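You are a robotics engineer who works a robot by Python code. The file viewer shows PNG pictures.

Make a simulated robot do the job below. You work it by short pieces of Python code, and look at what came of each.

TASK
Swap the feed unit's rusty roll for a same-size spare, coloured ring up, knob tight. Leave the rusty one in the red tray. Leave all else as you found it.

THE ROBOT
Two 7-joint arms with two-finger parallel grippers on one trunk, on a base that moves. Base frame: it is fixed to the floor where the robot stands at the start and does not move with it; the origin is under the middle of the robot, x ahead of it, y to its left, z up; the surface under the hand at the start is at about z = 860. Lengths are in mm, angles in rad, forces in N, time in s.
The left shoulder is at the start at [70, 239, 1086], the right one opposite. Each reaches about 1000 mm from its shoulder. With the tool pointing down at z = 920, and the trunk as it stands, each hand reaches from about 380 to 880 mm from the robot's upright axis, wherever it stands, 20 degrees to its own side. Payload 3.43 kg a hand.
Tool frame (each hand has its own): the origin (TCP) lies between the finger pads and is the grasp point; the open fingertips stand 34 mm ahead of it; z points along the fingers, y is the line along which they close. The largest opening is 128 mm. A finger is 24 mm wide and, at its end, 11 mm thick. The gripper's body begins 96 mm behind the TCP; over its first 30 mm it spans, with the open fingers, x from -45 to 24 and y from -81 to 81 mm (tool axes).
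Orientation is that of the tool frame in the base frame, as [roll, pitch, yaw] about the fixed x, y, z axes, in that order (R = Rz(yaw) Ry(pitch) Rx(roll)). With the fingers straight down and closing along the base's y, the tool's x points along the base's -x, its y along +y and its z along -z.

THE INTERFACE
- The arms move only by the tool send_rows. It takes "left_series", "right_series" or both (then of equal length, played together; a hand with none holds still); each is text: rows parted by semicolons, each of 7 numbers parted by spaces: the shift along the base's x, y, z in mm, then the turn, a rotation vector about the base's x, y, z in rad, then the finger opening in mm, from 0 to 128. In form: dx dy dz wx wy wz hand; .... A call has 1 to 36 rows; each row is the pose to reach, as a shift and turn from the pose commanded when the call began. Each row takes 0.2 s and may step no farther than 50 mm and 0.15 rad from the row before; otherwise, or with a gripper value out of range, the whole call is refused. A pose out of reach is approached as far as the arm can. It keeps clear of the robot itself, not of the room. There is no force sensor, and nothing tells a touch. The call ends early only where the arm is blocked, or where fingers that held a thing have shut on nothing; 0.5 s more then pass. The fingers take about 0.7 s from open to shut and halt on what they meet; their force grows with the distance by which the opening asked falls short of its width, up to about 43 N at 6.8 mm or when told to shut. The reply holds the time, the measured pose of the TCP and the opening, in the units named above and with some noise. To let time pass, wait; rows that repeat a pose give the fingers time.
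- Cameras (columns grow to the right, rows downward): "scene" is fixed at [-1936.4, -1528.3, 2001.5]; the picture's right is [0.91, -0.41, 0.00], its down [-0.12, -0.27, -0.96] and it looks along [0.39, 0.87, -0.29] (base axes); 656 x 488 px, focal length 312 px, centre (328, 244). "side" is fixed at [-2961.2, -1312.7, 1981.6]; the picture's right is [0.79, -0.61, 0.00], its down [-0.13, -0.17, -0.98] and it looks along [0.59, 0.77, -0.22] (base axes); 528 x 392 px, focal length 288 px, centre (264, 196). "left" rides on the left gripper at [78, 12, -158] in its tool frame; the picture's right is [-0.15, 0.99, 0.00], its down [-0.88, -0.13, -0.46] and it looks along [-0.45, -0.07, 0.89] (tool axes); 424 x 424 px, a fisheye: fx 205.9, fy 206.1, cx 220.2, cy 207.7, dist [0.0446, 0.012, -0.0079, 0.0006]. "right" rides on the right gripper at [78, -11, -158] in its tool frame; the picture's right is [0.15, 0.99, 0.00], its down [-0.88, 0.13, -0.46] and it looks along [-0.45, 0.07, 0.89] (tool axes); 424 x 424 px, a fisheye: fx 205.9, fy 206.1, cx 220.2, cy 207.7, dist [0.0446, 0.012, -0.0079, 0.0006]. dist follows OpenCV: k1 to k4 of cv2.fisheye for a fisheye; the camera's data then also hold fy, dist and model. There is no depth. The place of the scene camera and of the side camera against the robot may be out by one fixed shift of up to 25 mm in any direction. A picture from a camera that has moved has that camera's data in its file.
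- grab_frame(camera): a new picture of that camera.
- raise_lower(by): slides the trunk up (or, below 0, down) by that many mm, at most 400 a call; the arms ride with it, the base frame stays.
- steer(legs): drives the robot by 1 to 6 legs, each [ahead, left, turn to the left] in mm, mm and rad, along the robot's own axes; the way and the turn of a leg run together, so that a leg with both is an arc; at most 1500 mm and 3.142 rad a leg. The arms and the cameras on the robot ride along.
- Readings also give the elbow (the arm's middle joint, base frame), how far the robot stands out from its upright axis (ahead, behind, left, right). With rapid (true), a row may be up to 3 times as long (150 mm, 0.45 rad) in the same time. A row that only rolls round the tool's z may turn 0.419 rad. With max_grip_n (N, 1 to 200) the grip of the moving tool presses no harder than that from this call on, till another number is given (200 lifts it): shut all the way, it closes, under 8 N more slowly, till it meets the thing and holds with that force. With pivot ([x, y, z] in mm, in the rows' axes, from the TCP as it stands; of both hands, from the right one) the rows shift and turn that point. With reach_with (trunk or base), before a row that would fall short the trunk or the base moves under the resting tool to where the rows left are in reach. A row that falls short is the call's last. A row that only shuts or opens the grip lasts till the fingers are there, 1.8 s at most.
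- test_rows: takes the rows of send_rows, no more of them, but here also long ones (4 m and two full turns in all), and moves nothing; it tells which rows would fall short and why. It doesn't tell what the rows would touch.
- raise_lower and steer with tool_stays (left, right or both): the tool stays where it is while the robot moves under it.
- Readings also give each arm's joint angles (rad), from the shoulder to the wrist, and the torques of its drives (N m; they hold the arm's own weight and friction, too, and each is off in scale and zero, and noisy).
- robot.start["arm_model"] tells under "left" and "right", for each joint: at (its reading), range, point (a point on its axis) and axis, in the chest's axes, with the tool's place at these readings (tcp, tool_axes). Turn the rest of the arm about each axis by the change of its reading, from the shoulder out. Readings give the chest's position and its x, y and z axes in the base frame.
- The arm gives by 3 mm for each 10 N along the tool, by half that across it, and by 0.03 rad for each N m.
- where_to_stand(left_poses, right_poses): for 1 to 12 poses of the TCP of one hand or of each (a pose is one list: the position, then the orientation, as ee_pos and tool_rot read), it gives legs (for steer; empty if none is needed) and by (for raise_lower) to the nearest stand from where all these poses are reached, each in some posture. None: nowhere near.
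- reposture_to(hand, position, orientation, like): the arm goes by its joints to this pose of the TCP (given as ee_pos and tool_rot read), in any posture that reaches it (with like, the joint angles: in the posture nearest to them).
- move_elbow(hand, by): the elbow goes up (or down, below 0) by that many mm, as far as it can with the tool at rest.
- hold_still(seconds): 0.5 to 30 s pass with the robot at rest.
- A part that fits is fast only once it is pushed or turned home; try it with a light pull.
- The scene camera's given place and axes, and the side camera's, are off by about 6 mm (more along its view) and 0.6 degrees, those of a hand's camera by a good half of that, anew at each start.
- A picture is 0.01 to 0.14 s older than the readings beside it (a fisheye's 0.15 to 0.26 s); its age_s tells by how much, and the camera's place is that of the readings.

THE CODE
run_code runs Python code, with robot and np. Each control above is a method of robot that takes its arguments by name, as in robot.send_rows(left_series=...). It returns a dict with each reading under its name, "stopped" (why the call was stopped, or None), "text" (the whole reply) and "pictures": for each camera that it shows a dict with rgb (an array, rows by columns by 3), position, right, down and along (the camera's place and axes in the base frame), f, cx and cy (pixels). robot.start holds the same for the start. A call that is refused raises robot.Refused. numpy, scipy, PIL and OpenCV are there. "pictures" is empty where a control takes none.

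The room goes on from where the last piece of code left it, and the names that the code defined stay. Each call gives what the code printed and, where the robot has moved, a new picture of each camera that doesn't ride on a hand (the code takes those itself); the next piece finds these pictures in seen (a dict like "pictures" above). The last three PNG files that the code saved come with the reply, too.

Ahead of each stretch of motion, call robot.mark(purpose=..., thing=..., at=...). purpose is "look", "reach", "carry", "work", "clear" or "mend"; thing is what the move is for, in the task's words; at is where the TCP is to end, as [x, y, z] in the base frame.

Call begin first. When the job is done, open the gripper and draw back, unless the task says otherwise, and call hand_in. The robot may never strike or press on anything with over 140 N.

Request:
begin()

```text
The code runs in /workdir/runs/start0.
clock: 0.0
left_ee_pos: [566.4, 69.3, 1066.5]
left_tool_rot: [3.141, -0.002, 3.141]
left_opening: 128.3
left_joint angles: [1.796, 0.386, -1.285, 1.676, -1.314, 1.908, -1.778]
left_joint torques: [17.81, -0.36, 9.1, -1.18, -0.03, -0.09, 0.03]
left_elbow: [466.5, 369.7, 1187.4]
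right_ee_pos: [478.5, -399.8, 1147.9]
right_tool_rot: [3.14, -0.001, 3.14]
right_opening: 128.1
right_joint angles: [-0.258, 2.292, 0.546, 1.813, -0.853, 1.569, -2.602]
right_joint torques: [12.72, 12.78, 8.43, -5.08, 0.0, 0.11, 0.13]
right_elbow: [172.7, -551.0, 1363.7]
trunk travel left (down, up): [-566.0, 374.0]
robot x, y, heading: [0.0, 0.4, -0.002]
stands out: [614.0, 299.0, 446.0, 640.0]
chest position: [4.7, -0.7, 1084.7]
chest axes: [[1.0, 0.0, -0.0037], [0.0, 1.0, 0.0011], [0.0037, -0.0011, 1.0]]
at 0 s; pictures: scene, side
```

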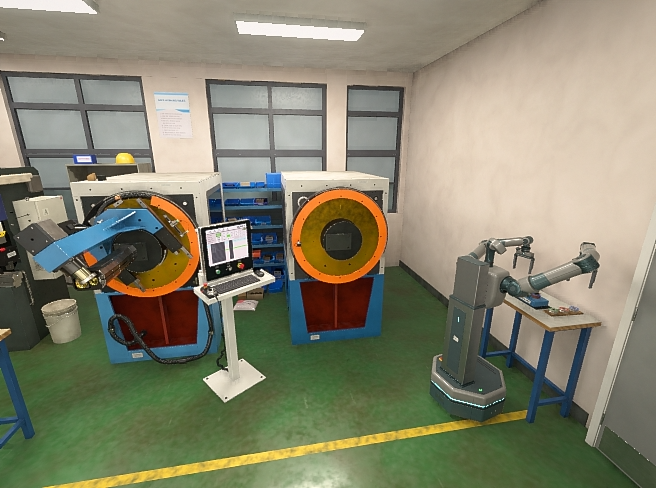

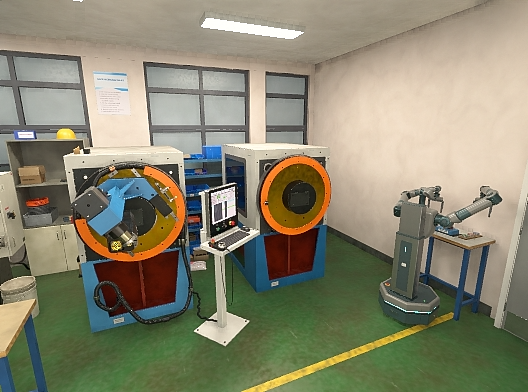

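```python
from PIL import Image
import os
print(os.getcwd())
def save(p,name,scale=2,crop=None):
    im=Image.fromarray(np.asarray(p['rgb']).astype('uint8'))
    if crop: im=im.crop(crop)
    im=im.resize((int(im.width*scale),int(im.height*scale)),Image.LANCZOS)
    im.save(name)
L=robot.grab_frame(camera='left');R=robot.grab_frame(camera='right')
print(L.keys()); print(L['text'])
pl=L['pictures']['left'];pr=R['pictures']['right']
print({k:v for k,v in pl.items() if k!='rgb'})
print({k:v for k,v in pr.items() if k!='rgb'})
save(pl,'l.png',2.4);save(pr,'r.png',2.4)
s=robot.grab_frame(camera='scene')['pictures']['scene']
save(s,'s.png',6,(470,220,630,350))
print(robot.start['arm_model'])
```

```text
/workdir/runs/start0
dict_keys(['stopped', 'text', 'taken', 'pictures'])
taken
{'position': array([ 490. ,   81.6, 1223.8]), 'right': array([0.1455, 0.9893, 0.0016]), 'down': array([ 0.8813, -0.1304,  0.4541]), 'along': array([ 0.4495, -0.0646, -0.891 ]), 'f': 205.9, 'cx': 220.2, 'cy': 207.7, 'fy': 206.1, 'dist': array([ 0.0446,  0.012 , -0.0079,  0.0006]), 'model': 'fisheye', 'age_s': 0.241}
{'position': array([ 401.7, -409. , 1307. ]), 'right': array([-1.470e-01,  9.891e-01,  9.000e-04]), 'down': array([0.8811, 0.1305, 0.4545]), 'along': array([ 0.4495,  0.0676, -0.8907]), 'f': 205.9, 'cx': 220.2, 'cy': 207.7, 'fy': 206.1, 'dist': array([ 0.0446,  0.012 , -0.0079,  0.0006]), 'model': 'fisheye', 'age_s': 0.249}
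{'left': {'at': [1.79542, 0.38659, -1.28543, 1.67482, -1.31406, 1.90817, -1.77884], 'range': [[-1.15192, 2.96706], [-0.40143, 2.56563], [-2.56563, 2.56563], [0.03491, 2.51327], [-2.86234, 2.86234], [-2.00713, 2.00713], [-3.00197, 3.00197]], 'point': [[66.0, 164.5, 0.4], [66.0, 240.6, 0.3], [182.0, 289.1, 27.2], [462.0, 373.2, 101.6], [513.0, 283.1, 145.6], [557.3, 71.9, 221.9], [557.7, 71.8, 166.9]], 'axis': [[0.0, -1.0, 0.0011], [-0.2264, 0.0011, 0.974], [-0.9022, -0.3772, -0.2092], [0.3206, -0.2618, -0.9103], [-0.1934, 0.9227, -0.3335], [0.9783, 0.2072, 0.006], [-0.0064, 0.0012, 1.0]], 'slides': [False, False, False, False, False, False, False], 'tcp': [558.8, 71.6, -14.1], 'tool_axes': [[-1.0, -0.0007, -0.0064], [-0.0007, 1.0, -0.0012], [0.0064, -0.0012, -1.0]]}, 'right': {'at': [-0.25796, 2.29232, 0.54629, 1.81392, -0.85364, 1.56905, -2.60141], 'range': [[-1.15192, 2.96706], [-0.40143, 2.56563], [-2.56563, 2.56563], [0.03491, 2.51327], [-2.86234, 2.86234], [-2.00713, 2.00713], [-3.00197, 3.00197]], 'point': [[66.0, -162.1, 0.8], [66.0, -238.2, 0.9], [87.4, -334.6, 83.1], [167.4, -548.4, 280.4], [272.4, -514.1, 302.3], [468.8, -396.5, 303.0], [469.1, -396.6, 248.0]], 'axis': [[0.0, -1.0, 0.0011], [-0.9678, 0.0003, 0.2516], [0.1662, -0.7501, 0.6401], [-0.3413, 0.5652, 0.751], [0.8579, 0.5137, 0.0033], [-0.5137, 0.858, -0.0041], [0.0064, -0.0009, -1.0]], 'slides': [False, False, False, False, False, False, False], 'tcp': [470.3, -396.8, 67.0], 'tool_axes': [[-1.0, 0.0006, -0.0064], [0.0006, 1.0, -0.0009], [0.0064, -0.0009, -1.0]]}}
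at 0 s; pictures: l.png, r.png, s.png
```

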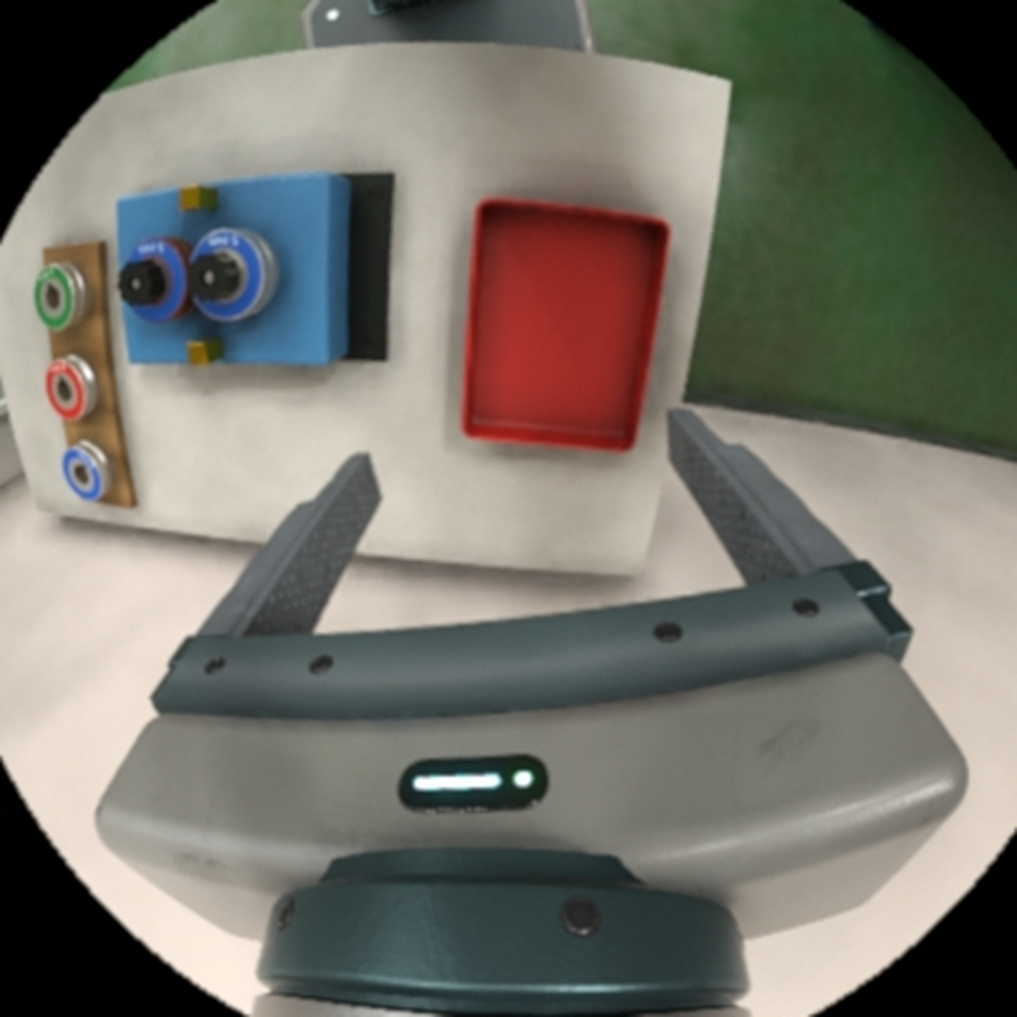

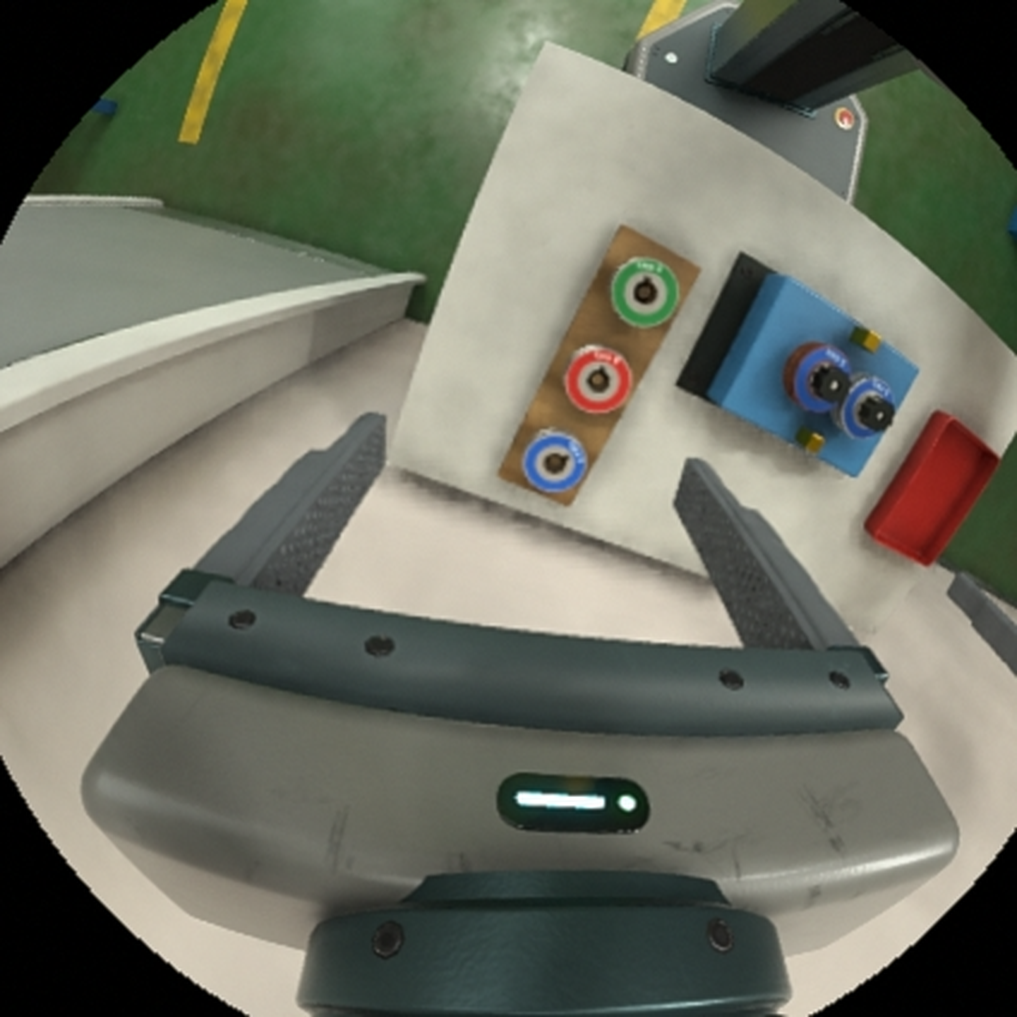

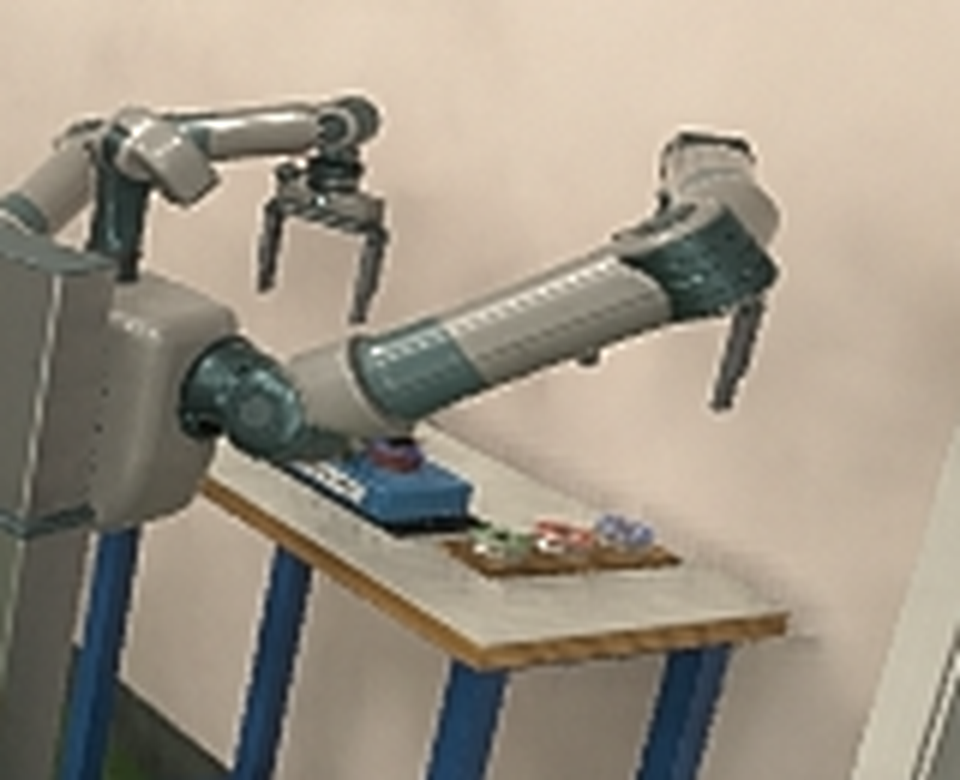

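```python
import cv2
def ray(p,u,v):
    if p.get('model')=='fisheye':
        x=(u-p['cx'])/p['f'];y=(v-p['cy'])/p['fy']
        td=np.hypot(x,y);t=td;k=p['dist']
        for i in range(20):
            t=td/(1+k[0]*t**2+k[1]*t**4+k[2]*t**6+k[3]*t**8)
        d=np.array([np.sin(t)*x/td,np.sin(t)*y/td,np.cos(t)])
    else:
        d=np.array([(u-p['cx'])/p['f'],(v-p['cy'])/p['f'],1.]);d/=np.linalg.norm(d)
    return d[0]*np.array(p['right'])+d[1]*np.array(p['down'])+d[2]*np.array(p['along'])
def proj(p,P):
    P=np.asarray(P,float)-np.array(p['position'])
    x=P@np.array(p['right']);y=P@np.array(p['down']);z=P@np.array(p['along'])
    if p.get('model')=='fisheye':
        r=np.hypot(x,y)+1e-12;t=np.arctan2(r,z);k=p['dist']
        td=t*(1+k[0]*t**2+k[1]*t**4+k[2]*t**6+k[3]*t**8)
        return np.stack([p['cx']+p['f']*td*x/r,p['cy']+p['fy']*td*y/r],-1)
    return np.stack([p['cx']+p['f']*x/z,p['cy']+p['f']*y/z],-1)
def onz(p,u,v,z):
    d=ray(p,u,v);o=np.array(p['position']);return o+d*(z-o[2])/d[2]
def tri(obs):
    A=np.zeros((3,3));b=np.zeros(3)
    for p,u,v in obs:
        d=ray(p,u,v);M=np.eye(3)-np.outer(d,d);A+=M;b+=M@np.array(p['position'])
    X=np.linalg.solve(A,b)
    return X,[np.round(proj(p,X)-[u,v],2) for p,u,v in obs]
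def avg(cam,n=8):
    ps=[robot.grab_frame(camera=cam)['pictures'][cam] for i in range(n)]
    p=dict(ps[-1]);p['rgb']=np.mean([q['rgb'].astype(float) for q in ps],0)
    for k in ['position','right','down','along']: p[k]=np.mean([q[k] for q in ps],0)
    return p
def ortho(p,c,half,z,name=None,res=900,grid=10):
    # top-down: image up = +x, image left = +y
    s=(np.arange(res)+.5)/res*2*half-half
    Y,X=np.meshgrid(c[1]-s,c[0]-s)
    uv=proj(p,np.stack([X,Y,np.full_like(X,z)],-1)).astype('float32')
    im=cv2.remap(np.asarray(p['rgb']).astype('float32'),uv[...,0],uv[...,1],cv2.INTER_CUBIC).clip(0,255).astype('uint8')
    if grid:
        for gx in np.arange(np.ceil((c[0]-half)/grid)*grid,c[0]+half,grid):
            r=int((c[0]-gx+half)/2/half*res);cv2.line(im,(0,r),(12,r),(255,255,0),1);cv2.putText(im,str(int(gx)),(14,r+4),0,.4,(255,255,0),1)
        for gy in np.arange(np.ceil((c[1]-half)/grid)*grid,c[1]+half,grid):
            r=int((c[1]-gy+half)/2/half*res);cv2.line(im,(r,0),(r,12),(255,255,0),1);cv2.putText(im,str(int(gy)),(r-14,24),0,.4,(255,255,0),1)
    if name: Image.fromarray(im).save(name)
    return im
def view(p,P,halfmm,name=None,res=900,up=(0,0,1)):
    # pinhole look at P
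    o=np.array(p['position']);a=np.array(P,float)-o;D=np.linalg.norm(a);a/=D
    r=np.cross(a,up);r/=np.linalg.norm(r);d=np.cross(a,r)
    s=(np.arange(res)+.5)/res*2*halfmm-halfmm
    U,V=np.meshgrid(s,s)
    W=np.array(P,float)+U[...,None]*r+V[...,None]*d
    uv=proj(p,W).astype('float32')
    im=cv2.remap(np.asarray(p['rgb']).astype('float32'),uv[...,0],uv[...,1],cv2.INTER_CUBIC).clip(0,255).astype('uint8')
    if name: Image.fromarray(im).save(name)
    return im
pl0=avg('left');pr0=avg('right')
save(pl0,'l.png',7,(0,60,170,220));save(pr0,'r.png',6,(200,80,400,220))
ps0=avg('scene');save(ps0,'s.png',12,(510,275,600,330))
```

```text
at 0 s; pictures: l.png, r.png, s.png
```

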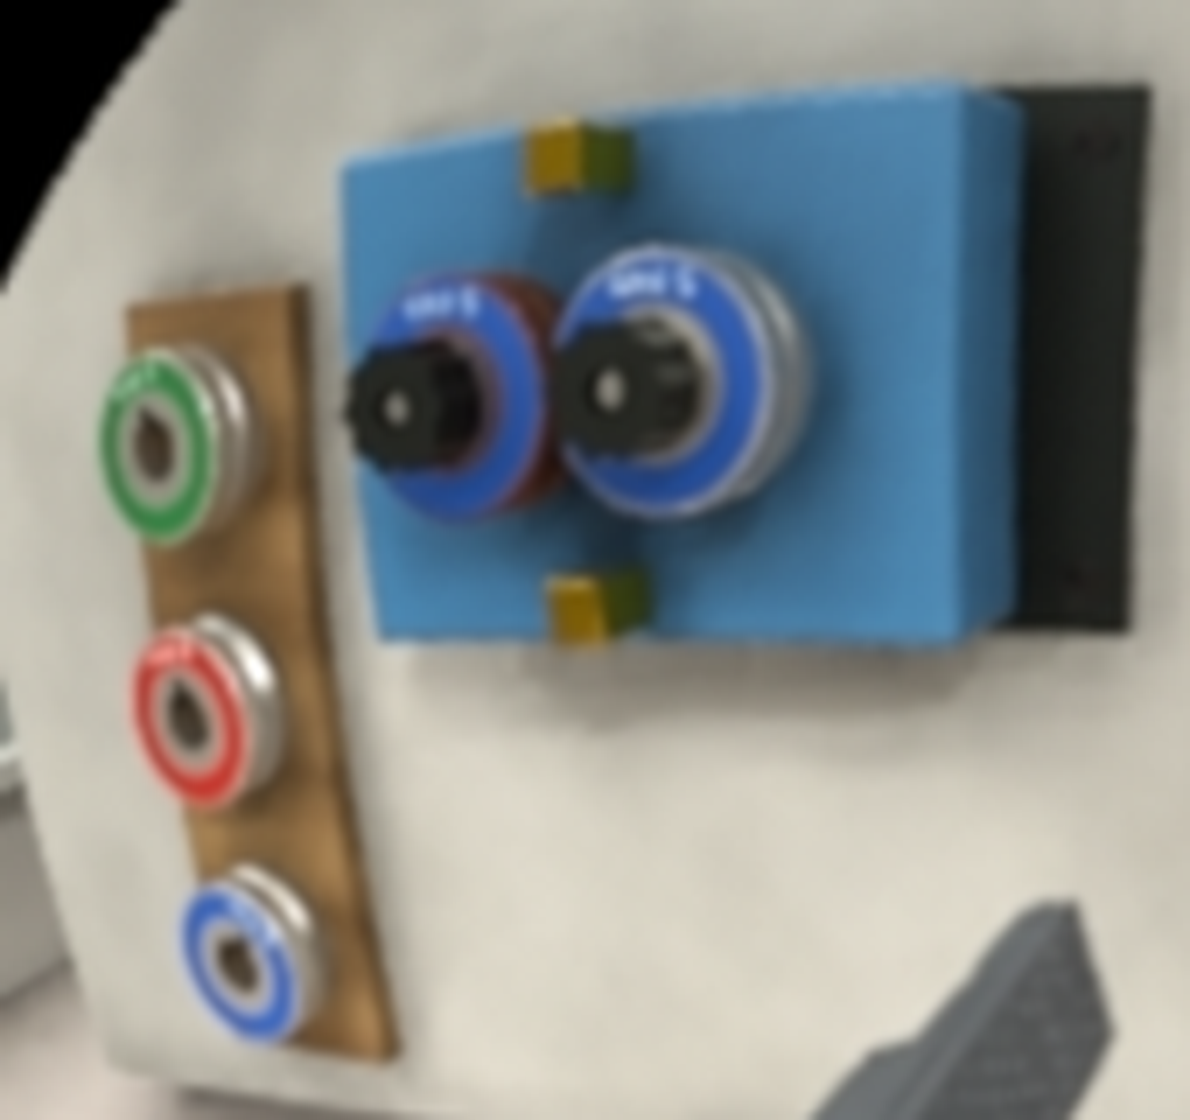

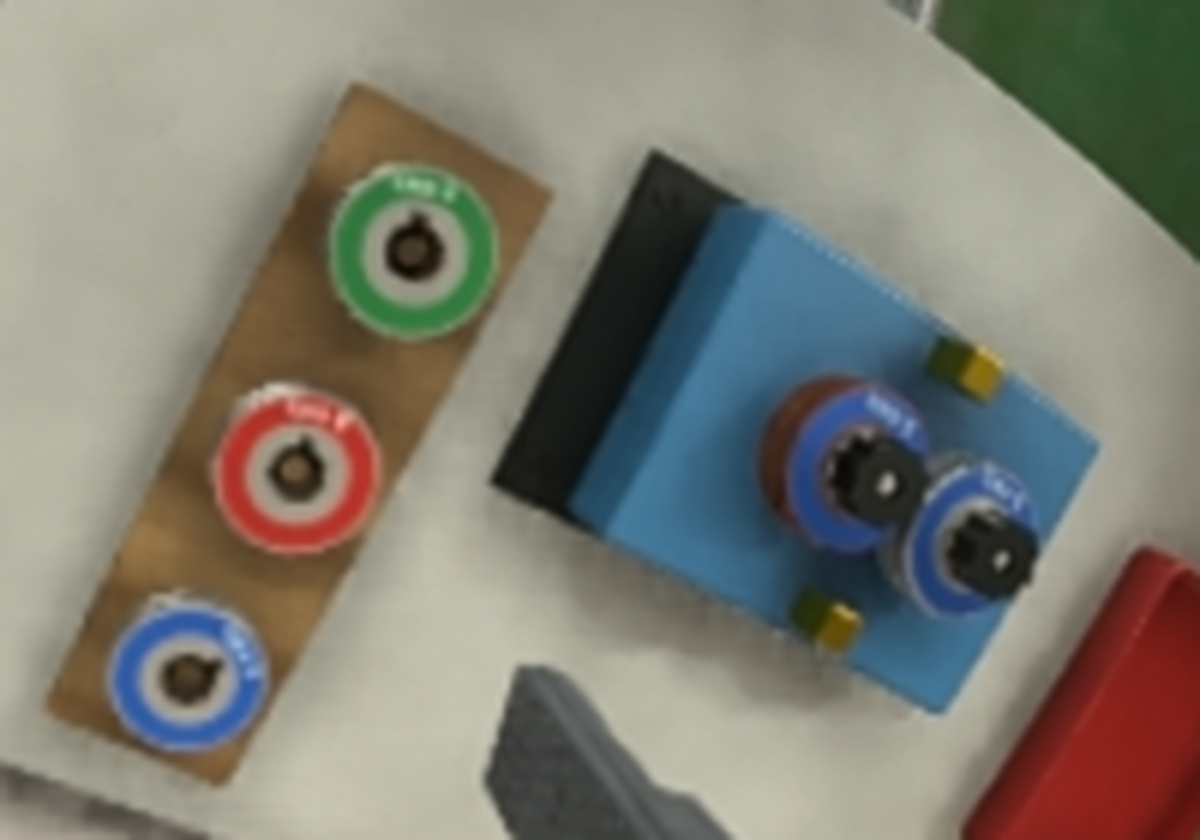

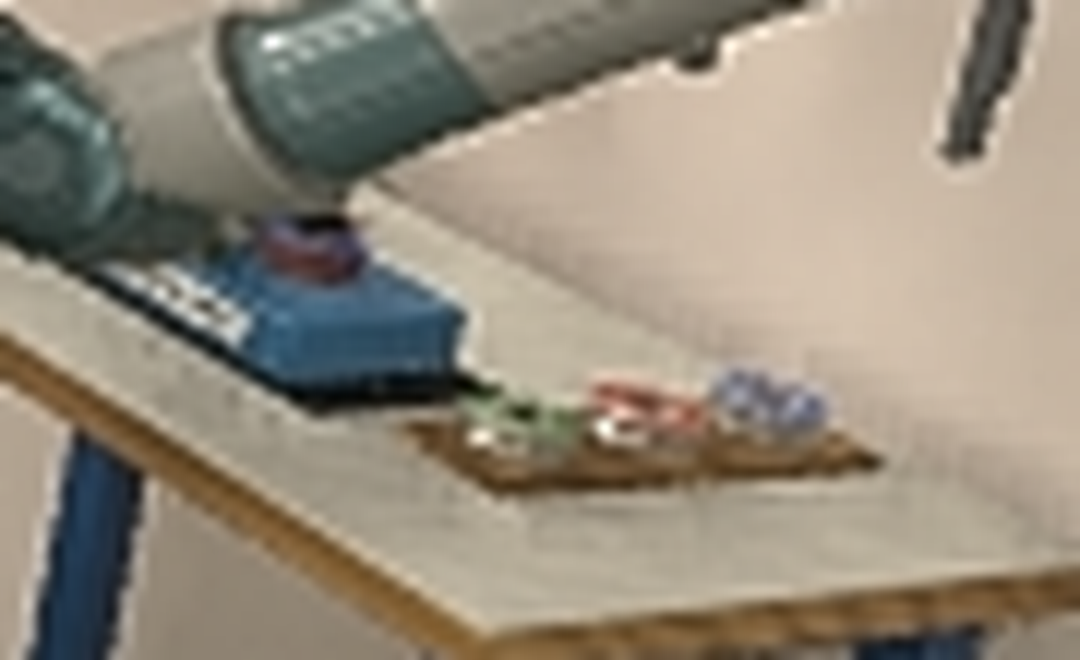

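```python
def lp(x,y): return (pl0,x/7-.5,60+y/7-.5)
def rp(x,y): return (pr0,200+x/6-.5,80+y/6-.5)
pts={'knobR':(lp(398,407),rp(886,484)),'knobL':(lp(610,390),rp(1001,559)),
'green':(lp(154,445),rp(414,251)),'red':(lp(190,718),rp(297,470)),'blue':(lp(239,962),rp(188,677)),
'c_near_R':(lp(341,165),rp(773,210)),'c_far_R':(lp(380,640),rp(606,539)),'c_near_L':(lp(960,82),rp(1100,447)),'c_far_L':(lp(958,645),rp(939,714)),
'post_near':(lp(555,158),rp(985,375)),'post_far':(lp(578,612),rp(841,628)),
'board_nearL':(lp(295,287),rp(553,192)),'board_farL':(lp(385,1062),rp(222,787))}
P={}
for k,o in pts.items():
    P[k],e=tri(o);print(k,P[k].round(1),e)
a=ortho(pl0,(530,-180),130,935,res=700,grid=20);b=ortho(pr0,(530,-180),130,935,res=700,grid=20)
Image.fromarray(np.hstack([a,b])).save('o.png')
ortho(pl0,(530,-80),350,860,'o2.png',res=1000,grid=50);
```

```text
knobR [ 441.1 -155.8  957.1] [array([-0.01, -0.08]), array([-0.02,  0.08])]
knobL [455.  -99.2 958.2] [array([-0.02, -0.26]), array([-0.08,  0.17])]
green [ 407.6 -311.9  895.4] [array([0.03, 0.28]), array([ 0.14, -0.23])]
red [ 487.9 -336.1  894.2] [array([0.02, 0.2 ]), array([ 0.1 , -0.17])]
blue [ 568.  -360.2  894.4] [array([0.04, 0.61]), array([ 0.19, -0.6 ])]
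c_near_R [ 366.6 -197.9  910.9] [array([-0.11, -0.6 ]), array([-0.24,  0.5 ])]
c_far_R [ 488.2 -226.9  910.6] [array([0.04, 0.39]), array([ 0.14, -0.3 ])]
c_near_L [408.2 -28.7 913.6] [array([-0.01, -0.18]), array([-0.06,  0.11])]
c_far_L [529.1 -58.7 911. ] [array([ 0.  , -0.06]), array([-0.02,  0.05])]
post_near [ 398.4 -114.5  937. ] [array([-0.1 , -0.76]), array([-0.28,  0.5 ])]
post_far [ 496.9 -139.   935.9] [array([-0.  , -0.12]), array([-0.03,  0.1 ])]
board_nearL [ 378.  -261.5  870.7] [array([-0.06, -0.33]), array([-0.11,  0.33])]
board_farL [ 620.7 -336.3  873. ] [array([0.04, 0.83]), array([ 0.21, -0.79])]
at 0 s; pictures: o.png, o2.png
```

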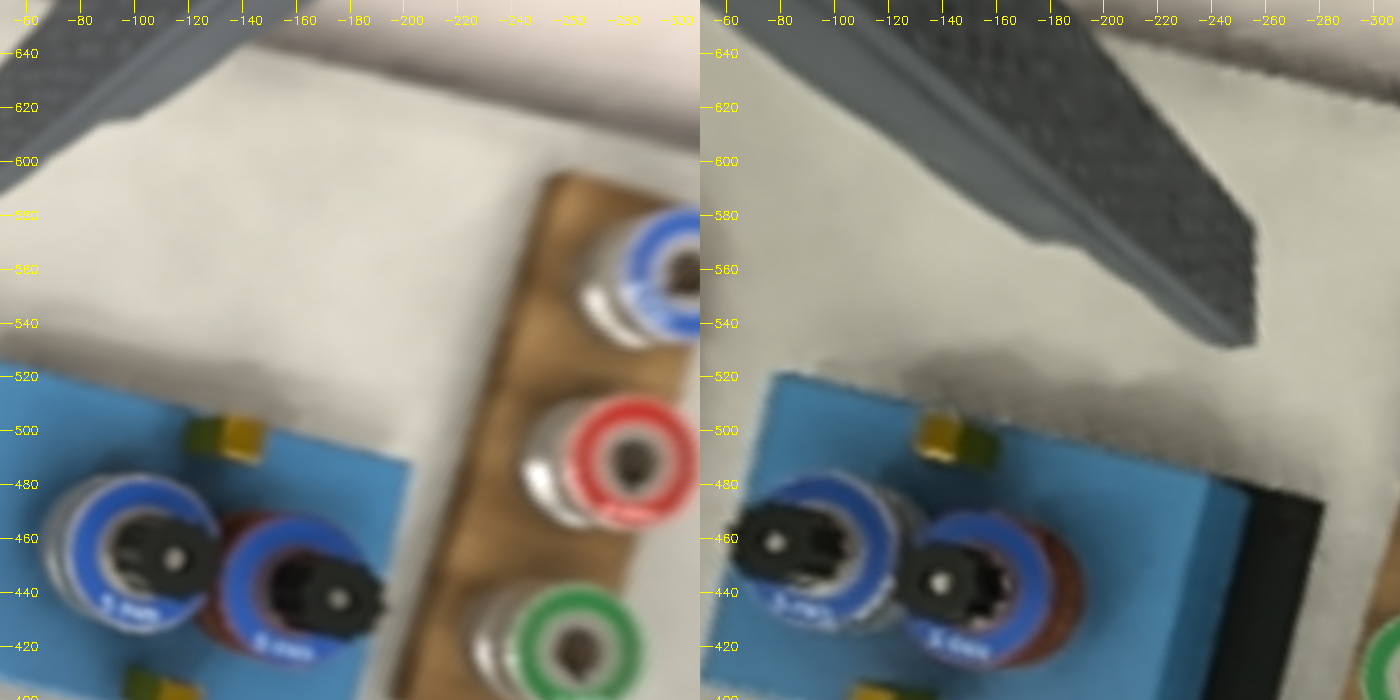

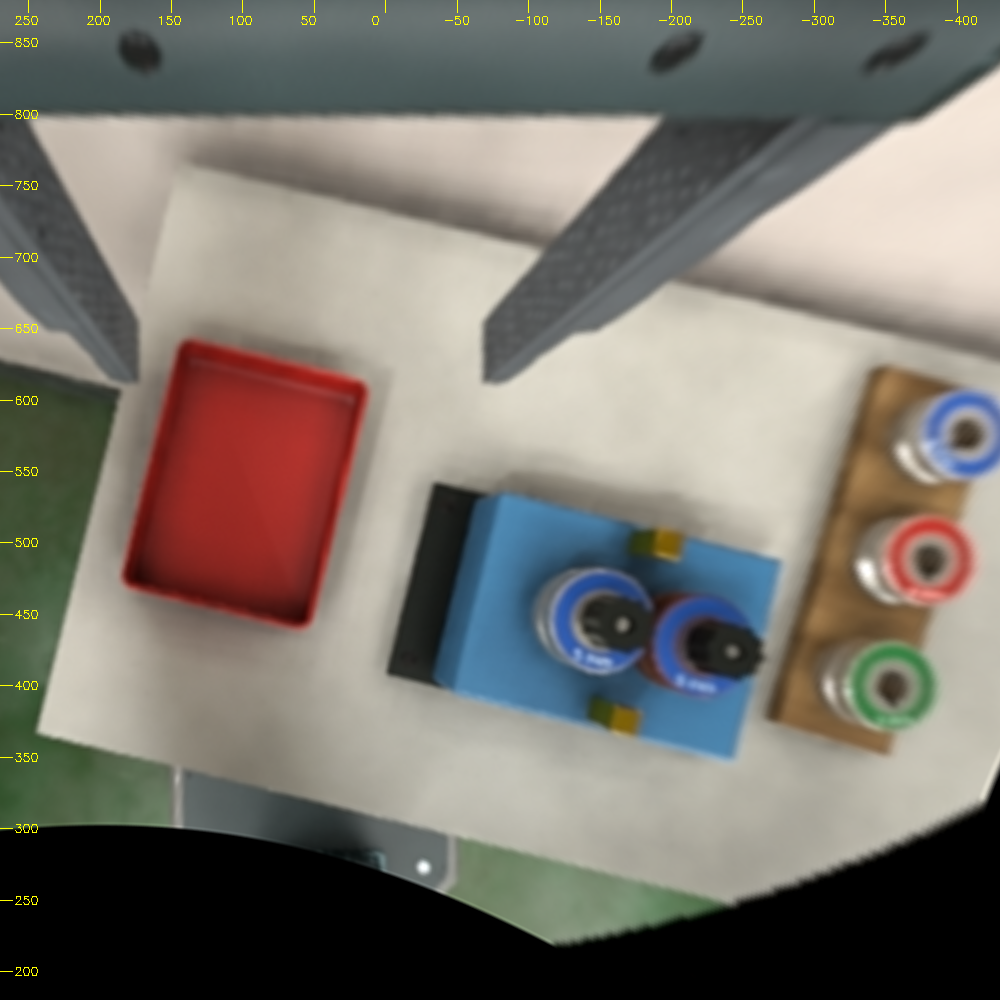

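```python
a=ortho(pl0,(445,-135),70,934,res=700,grid=10);b=ortho(pr0,(445,-135),70,934,res=700,grid=10)
Image.fromarray(np.hstack([a,b])).save('o.png')
a=view(pl0,(445,-140,940),60,res=700);b=view(pr0,(445,-140,940),60,res=700)
Image.fromarray(np.hstack([a,b])).save('o2.png')
ims=[ortho(pr0,P[k][:2],40,894,res=480) for k in ['green','red','blue']]
Image.fromarray(np.hstack(ims)).save('o3.png')
from scipy.spatial.transform import Rotation as Rot
def fmt(rows): return '; '.join(' '.join('%.4f'%v for v in r) for r in rows)
for yaw in [-1.5,-1.0,-0.5,0]:
    rows=[[441-566.4,-156-69.3,975-1066.5,0,0,yaw,50]]
    print(yaw,robot.test_rows(left_series=fmt(rows)))
```

```text
-1.5 {'stopped': None, 'text': 'every row is in reach', 'every row is in reach': '', 'pictures': {}}
-1.0 {'stopped': None, 'text': 'every row is in reach', 'every row is in reach': '', 'pictures': {}}
-0.5 {'stopped': None, 'text': 'every row is in reach', 'every row is in reach': '', 'pictures': {}}
0 {'stopped': None, 'text': 'every row is in reach', 'every row is in reach': '', 'pictures': {}}
at 0 s; pictures: scene, side, o.png, o2.png, o3.png
```

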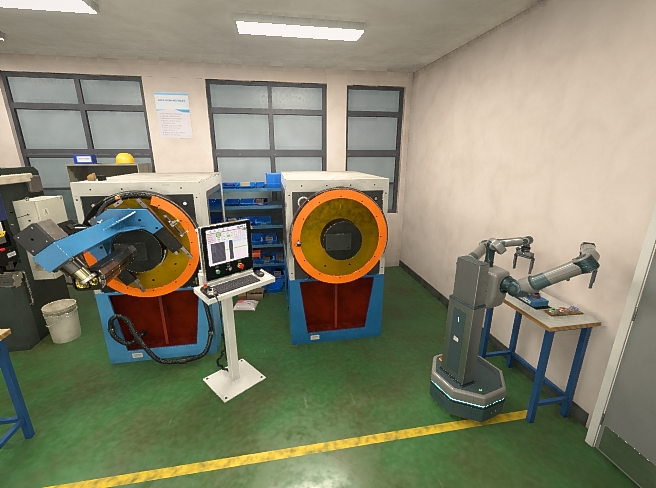

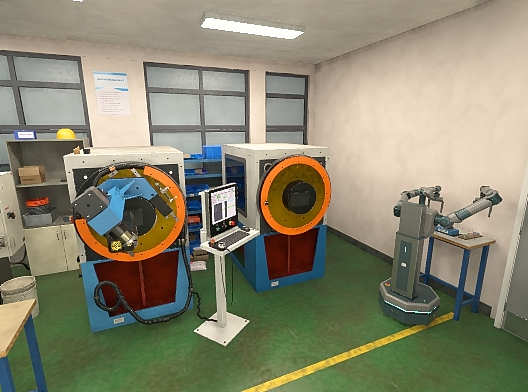

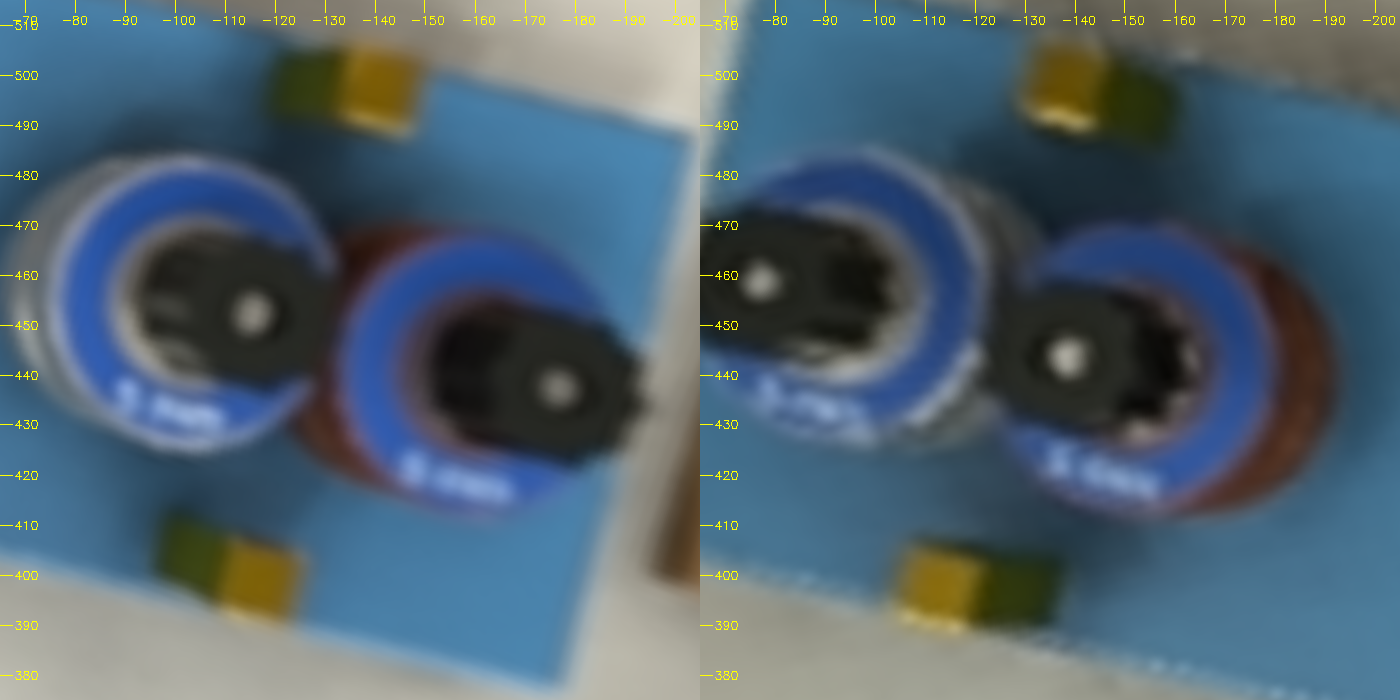

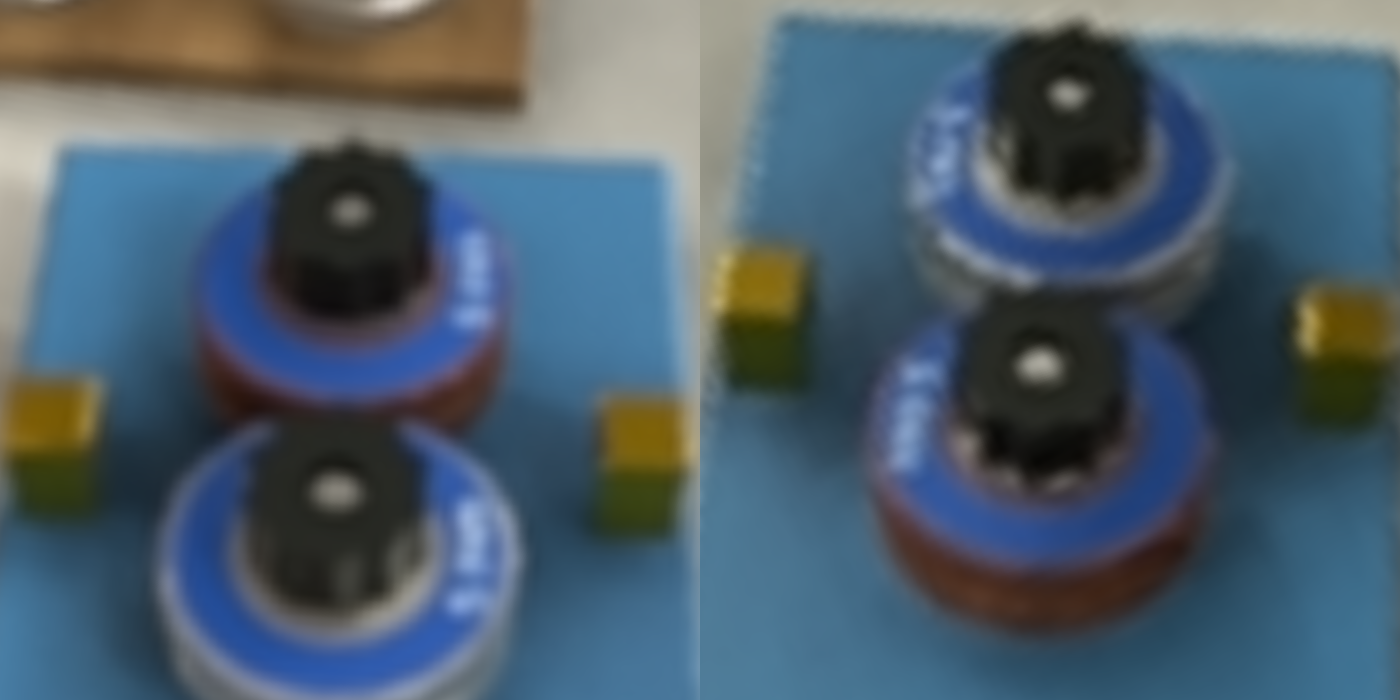

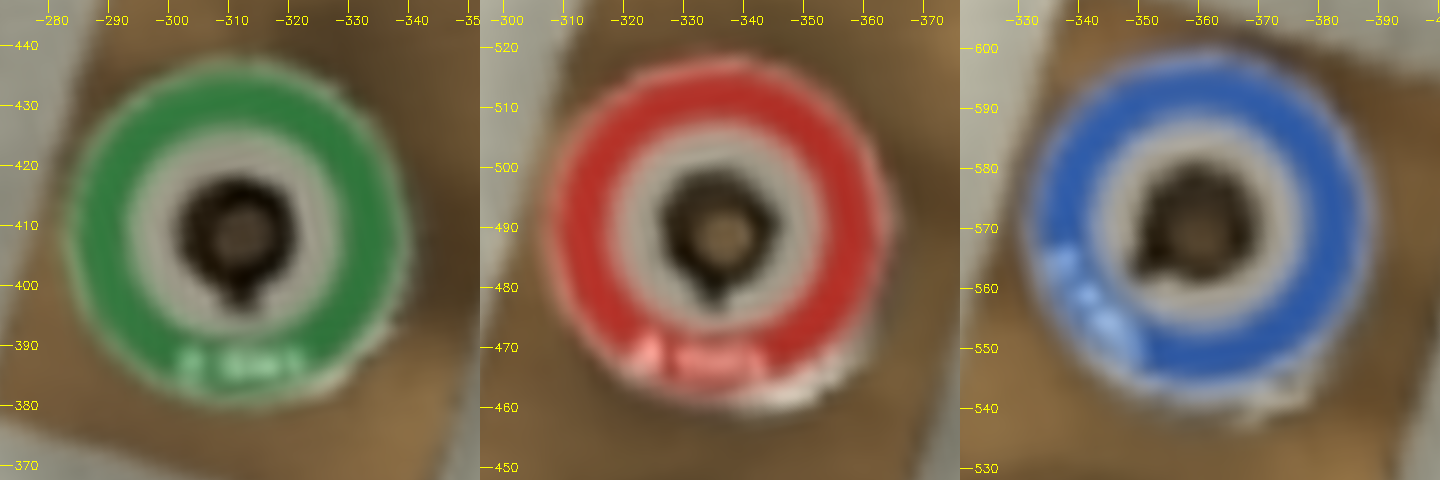

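```python
ps=[robot.grab_frame(camera='left')['pictures']['left'] for i in range(6)]
for q in ps: print(q['position'],q['along'],q['right'])
print(pl0['position'],pr0['position'])
print([k for k in robot.start.keys()])
print({k:v for k,v in robot.start.items() if k not in('pictures','arm_model','text')})
base=[441-566.4,-156-69.3,975-1066.5]
for y0 in [-1.5,-1.7,-1.9]:
    rows=[base+[0,0,y0,50]]
    print(y0,robot.test_rows(left_series=fmt(rows))['text'])
rows=[base+[0,0,y,50] for y in np.arange(-1.5,4.8,0.3)]
print(robot.test_rows(left_series=fmt(rows))['text'])
```

```text
[ 490.    81.6 1223.8] [ 0.4495 -0.0646 -0.891 ] [0.1455 0.9893 0.0016]
[ 490.    81.6 1223.8] [ 0.4495 -0.0646 -0.891 ] [0.1455 0.9893 0.0016]
[ 490.    81.6 1223.8] [ 0.4495 -0.0646 -0.891 ] [0.1455 0.9893 0.0016]
[ 490.    81.6 1223.8] [ 0.4495 -0.0646 -0.891 ] [0.1455 0.9893 0.0016]
[ 490.    81.6 1223.8] [ 0.4495 -0.0646 -0.891 ] [0.1455 0.9893 0.0016]
[ 490.    81.6 1223.8] [ 0.4495 -0.0646 -0.891 ] [0.1455 0.9893 0.0016]
[ 490.    81.6 1223.8] [ 401.7 -409.  1307. ]
['stopped', 'text', 'clock', 'left_ee_pos', 'left_tool_rot', 'left_opening', 'left_joint angles', 'left_joint torques', 'left_elbow', 'right_ee_pos', 'right_tool_rot', 'right_opening', 'right_joint angles', 'right_joint torques', 'right_elbow', 'trunk travel left (down, up)', 'robot x, y, heading', 'stands out', 'chest position', 'chest axes', 'pictures', 'arm_model']
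{'stopped': None, 'clock': 0.0, 'left_ee_pos': [566.4, 69.3, 1066.5], 'left_tool_rot': [3.141, -0.002, 3.141], 'left_opening': 128.3, 'left_joint angles': [1.796, 0.386, -1.285, 1.676, -1.314, 1.908, -1.778], 'left_joint torques': [17.81, -0.36, 9.1, -1.18, -0.03, -0.09, 0.03], 'left_elbow': [466.5, 369.7, 1187.4], 'right_ee_pos': [478.5, -399.8, 1147.9], 'right_tool_rot': [3.14, -0.001, 3.14], 'right_opening': 128.1, 'right_joint angles': [-0.258, 2.292, 0.546, 1.813, -0.853, 1.569, -2.602], 'right_joint torques': [12.72, 12.78, 8.43, -5.08, 0.0, 0.11, 0.13], 'right_elbow': [172.7, -551.0, 1363.7], 'trunk travel left (down, up)': [-566.0, 374.0], 'robot x, y, heading': [0.0, 0.4, -0.002], 'stands out': [614.0, 299.0, 446.0, 640.0], 'chest position': [4.7, -0.7, 1084.7], 'chest axes': [[1.0, 0.0, -0.0037], [0.0, 1.0, 0.0011], [0.0037, -0.0011, 1.0]]}
-1.5 every row is in reach
-1.7 every row is in reach
-1.9 left hand would fall short: row 1 (row 1: joint 6, 7 at its end (1 is at the shoulder); short by 31.0 mm and 0.209 rad; another posture of the arm reaches the last pose; with reach_with the robot looks for a place from which the rows are in reach)
every row is in reach
at 0 s; pictures: scene, side
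```

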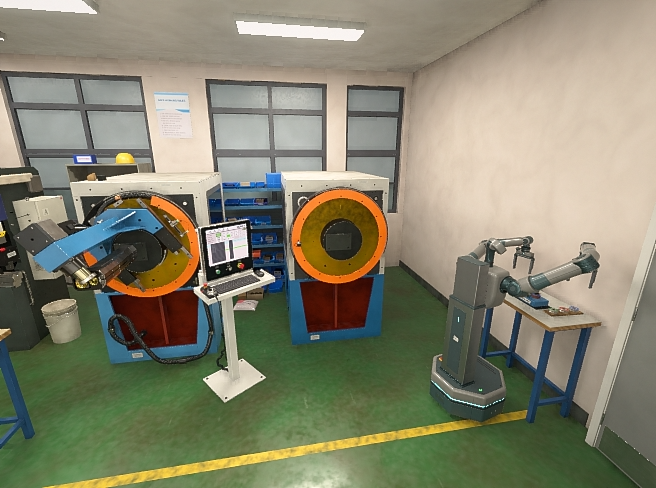

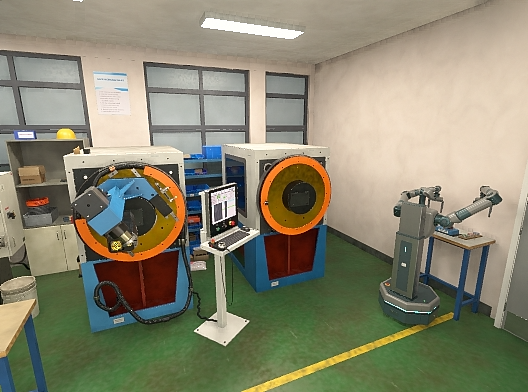

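```python
cmd={'left':dict(p=np.array([566.4,69.3,1066.5]),yaw=0.0,o=128.),'right':dict(p=np.array([478.5,-399.8,1147.9]),yaw=0.0,o=128.)}
log=[]
def rep(r,h):
    print('t',r.get('clock'),'stopped',r['stopped'])
    for hh in ([h] if isinstance(h,str) else h):
        print(hh,'cmd',cmd[hh]['p'].round(1),round(cmd[hh]['yaw'],3),'| pos',r[hh+'_ee_pos'],'rot',r[hh+'_tool_rot'],'yawerr',round((r[hh+'_tool_rot'][2]-np.pi-cmd[hh]['yaw']+np.pi)%(2*np.pi)-np.pi,3),'open',r[hh+'_opening'])
        print('  q',r[hh+'_joint angles'],'tau',r[hh+'_joint torques'],'elbow',r[hh+'_elbow'])
    print('  chest',r['chest position'])
    if r['stopped'] or 'short' in r['text']: print(r['text'])
def sm(t): return t*t*(3-2*t)
def state(h): c=cmd[h];return np.r_[c['p'],c['yaw'],c['o']]
def line(a,b,vmax=40,wmax=0.13,nmin=2):
    a=np.array(a,float);b=np.array(b,float)
    n=nmin
    while True:
        t=np.arange(n+1)/n
        s=0.5*t+0.5*sm(t)
        W=a+(b-a)*s[:,None]
        d=np.diff(W,axis=0)
        if np.linalg.norm(d[:,:3],axis=1).max()<=vmax and np.abs(d[:,3]).max()<=wmax: return W[1:]
        n+=1
def torows(h,W):
    s=state(h)
    return fmt([[w[0]-s[0],w[1]-s[1],w[2]-s[2],0,0,w[3]-s[3],w[4]] for w in W])
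def play(quiet=False,**kw):
    Ws={h:np.array(kw.pop(h),float) for h in ['left','right'] if h in kw}
    n=max(len(w) for w in Ws.values())
    for h in Ws:
        if len(Ws[h])<n: Ws[h]=np.vstack([Ws[h]]+[Ws[h][-1:]]*(n-len(Ws[h])))
    r=robot.send_rows(**{h+'_series':torows(h,W) for h,W in Ws.items()},**kw)
    for h,W in Ws.items(): cmd[h]=dict(p=W[-1,:3].copy(),yaw=float(W[-1,3]),o=float(W[-1,4]))
    log.append(r)
    if not quiet: rep(r,list(Ws))
    return r
robot.mark(purpose='reach',thing="knob of the rusty roll",at=[441,-156,976])
r=play(left=line(state('left'),[441,-156,1012,-1.3,50]))
print(r['text'])
pl1=avg('left');rl1=r
save(pl1,'l.png',2.4)
ortho(pl1,(441,-156),45,957,'o.png',res=900,grid=5);
```

```text
t 3.9 stopped None
left cmd [ 441. -156. 1012.] -1.3 | pos [441.1, -153.3, 1013.4] rot [3.14, -0.006, 1.841] yawerr -0.001 open 50.4
  q [1.801, -0.072, -1.36, 1.689, -1.318, 1.735, -2.635] tau [17.13, 1.9, 10.01, -0.33, 0.01, -0.01, -0.04] elbow [480.9, 178.6, 1188.5]
  chest [4.1, -2.6, 1084.3]
clock: 3.9
left_ee_pos: [441.1, -153.3, 1013.4]
left_tool_rot: [3.14, -0.006, 1.841]
left_opening: 50.4
left_joint angles: [1.801, -0.072, -1.36, 1.689, -1.318, 1.735, -2.635]
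left_joint torques: [17.13, 1.9, 10.01, -0.33, 0.01, -0.01, -0.04]
left_elbow: [480.9, 178.6, 1188.5]
right_ee_pos: [478.5, -400.0, 1148.2]
right_tool_rot: [3.14, -0.001, 3.14]
right_opening: 128.1
right_joint angles: [-0.258, 2.295, 0.548, 1.812, -0.852, 1.571, -2.602]
right_joint torques: [12.48, 12.89, 7.98, -5.44, -0.09, 0.08, 0.07]
right_elbow: [173.5, -549.0, 1367.9]
left joints allow a turn about the tool's z of: [0.349, -6.109]
trunk travel left (down, up): [-566.0, 374.0]
robot x, y, heading: [0.0, 0.4, -0.002]
stands out: [558.0, 299.0, 301.0, 640.0]
chest position: [4.1, -2.6, 1084.3]
chest axes: [[1.0, 0.0, -0.0035], [0.0, 1.0, 0.002], [0.0035, -0.002, 1.0]]
at 4 s; pictures: scene, side, l.png, o.png
```

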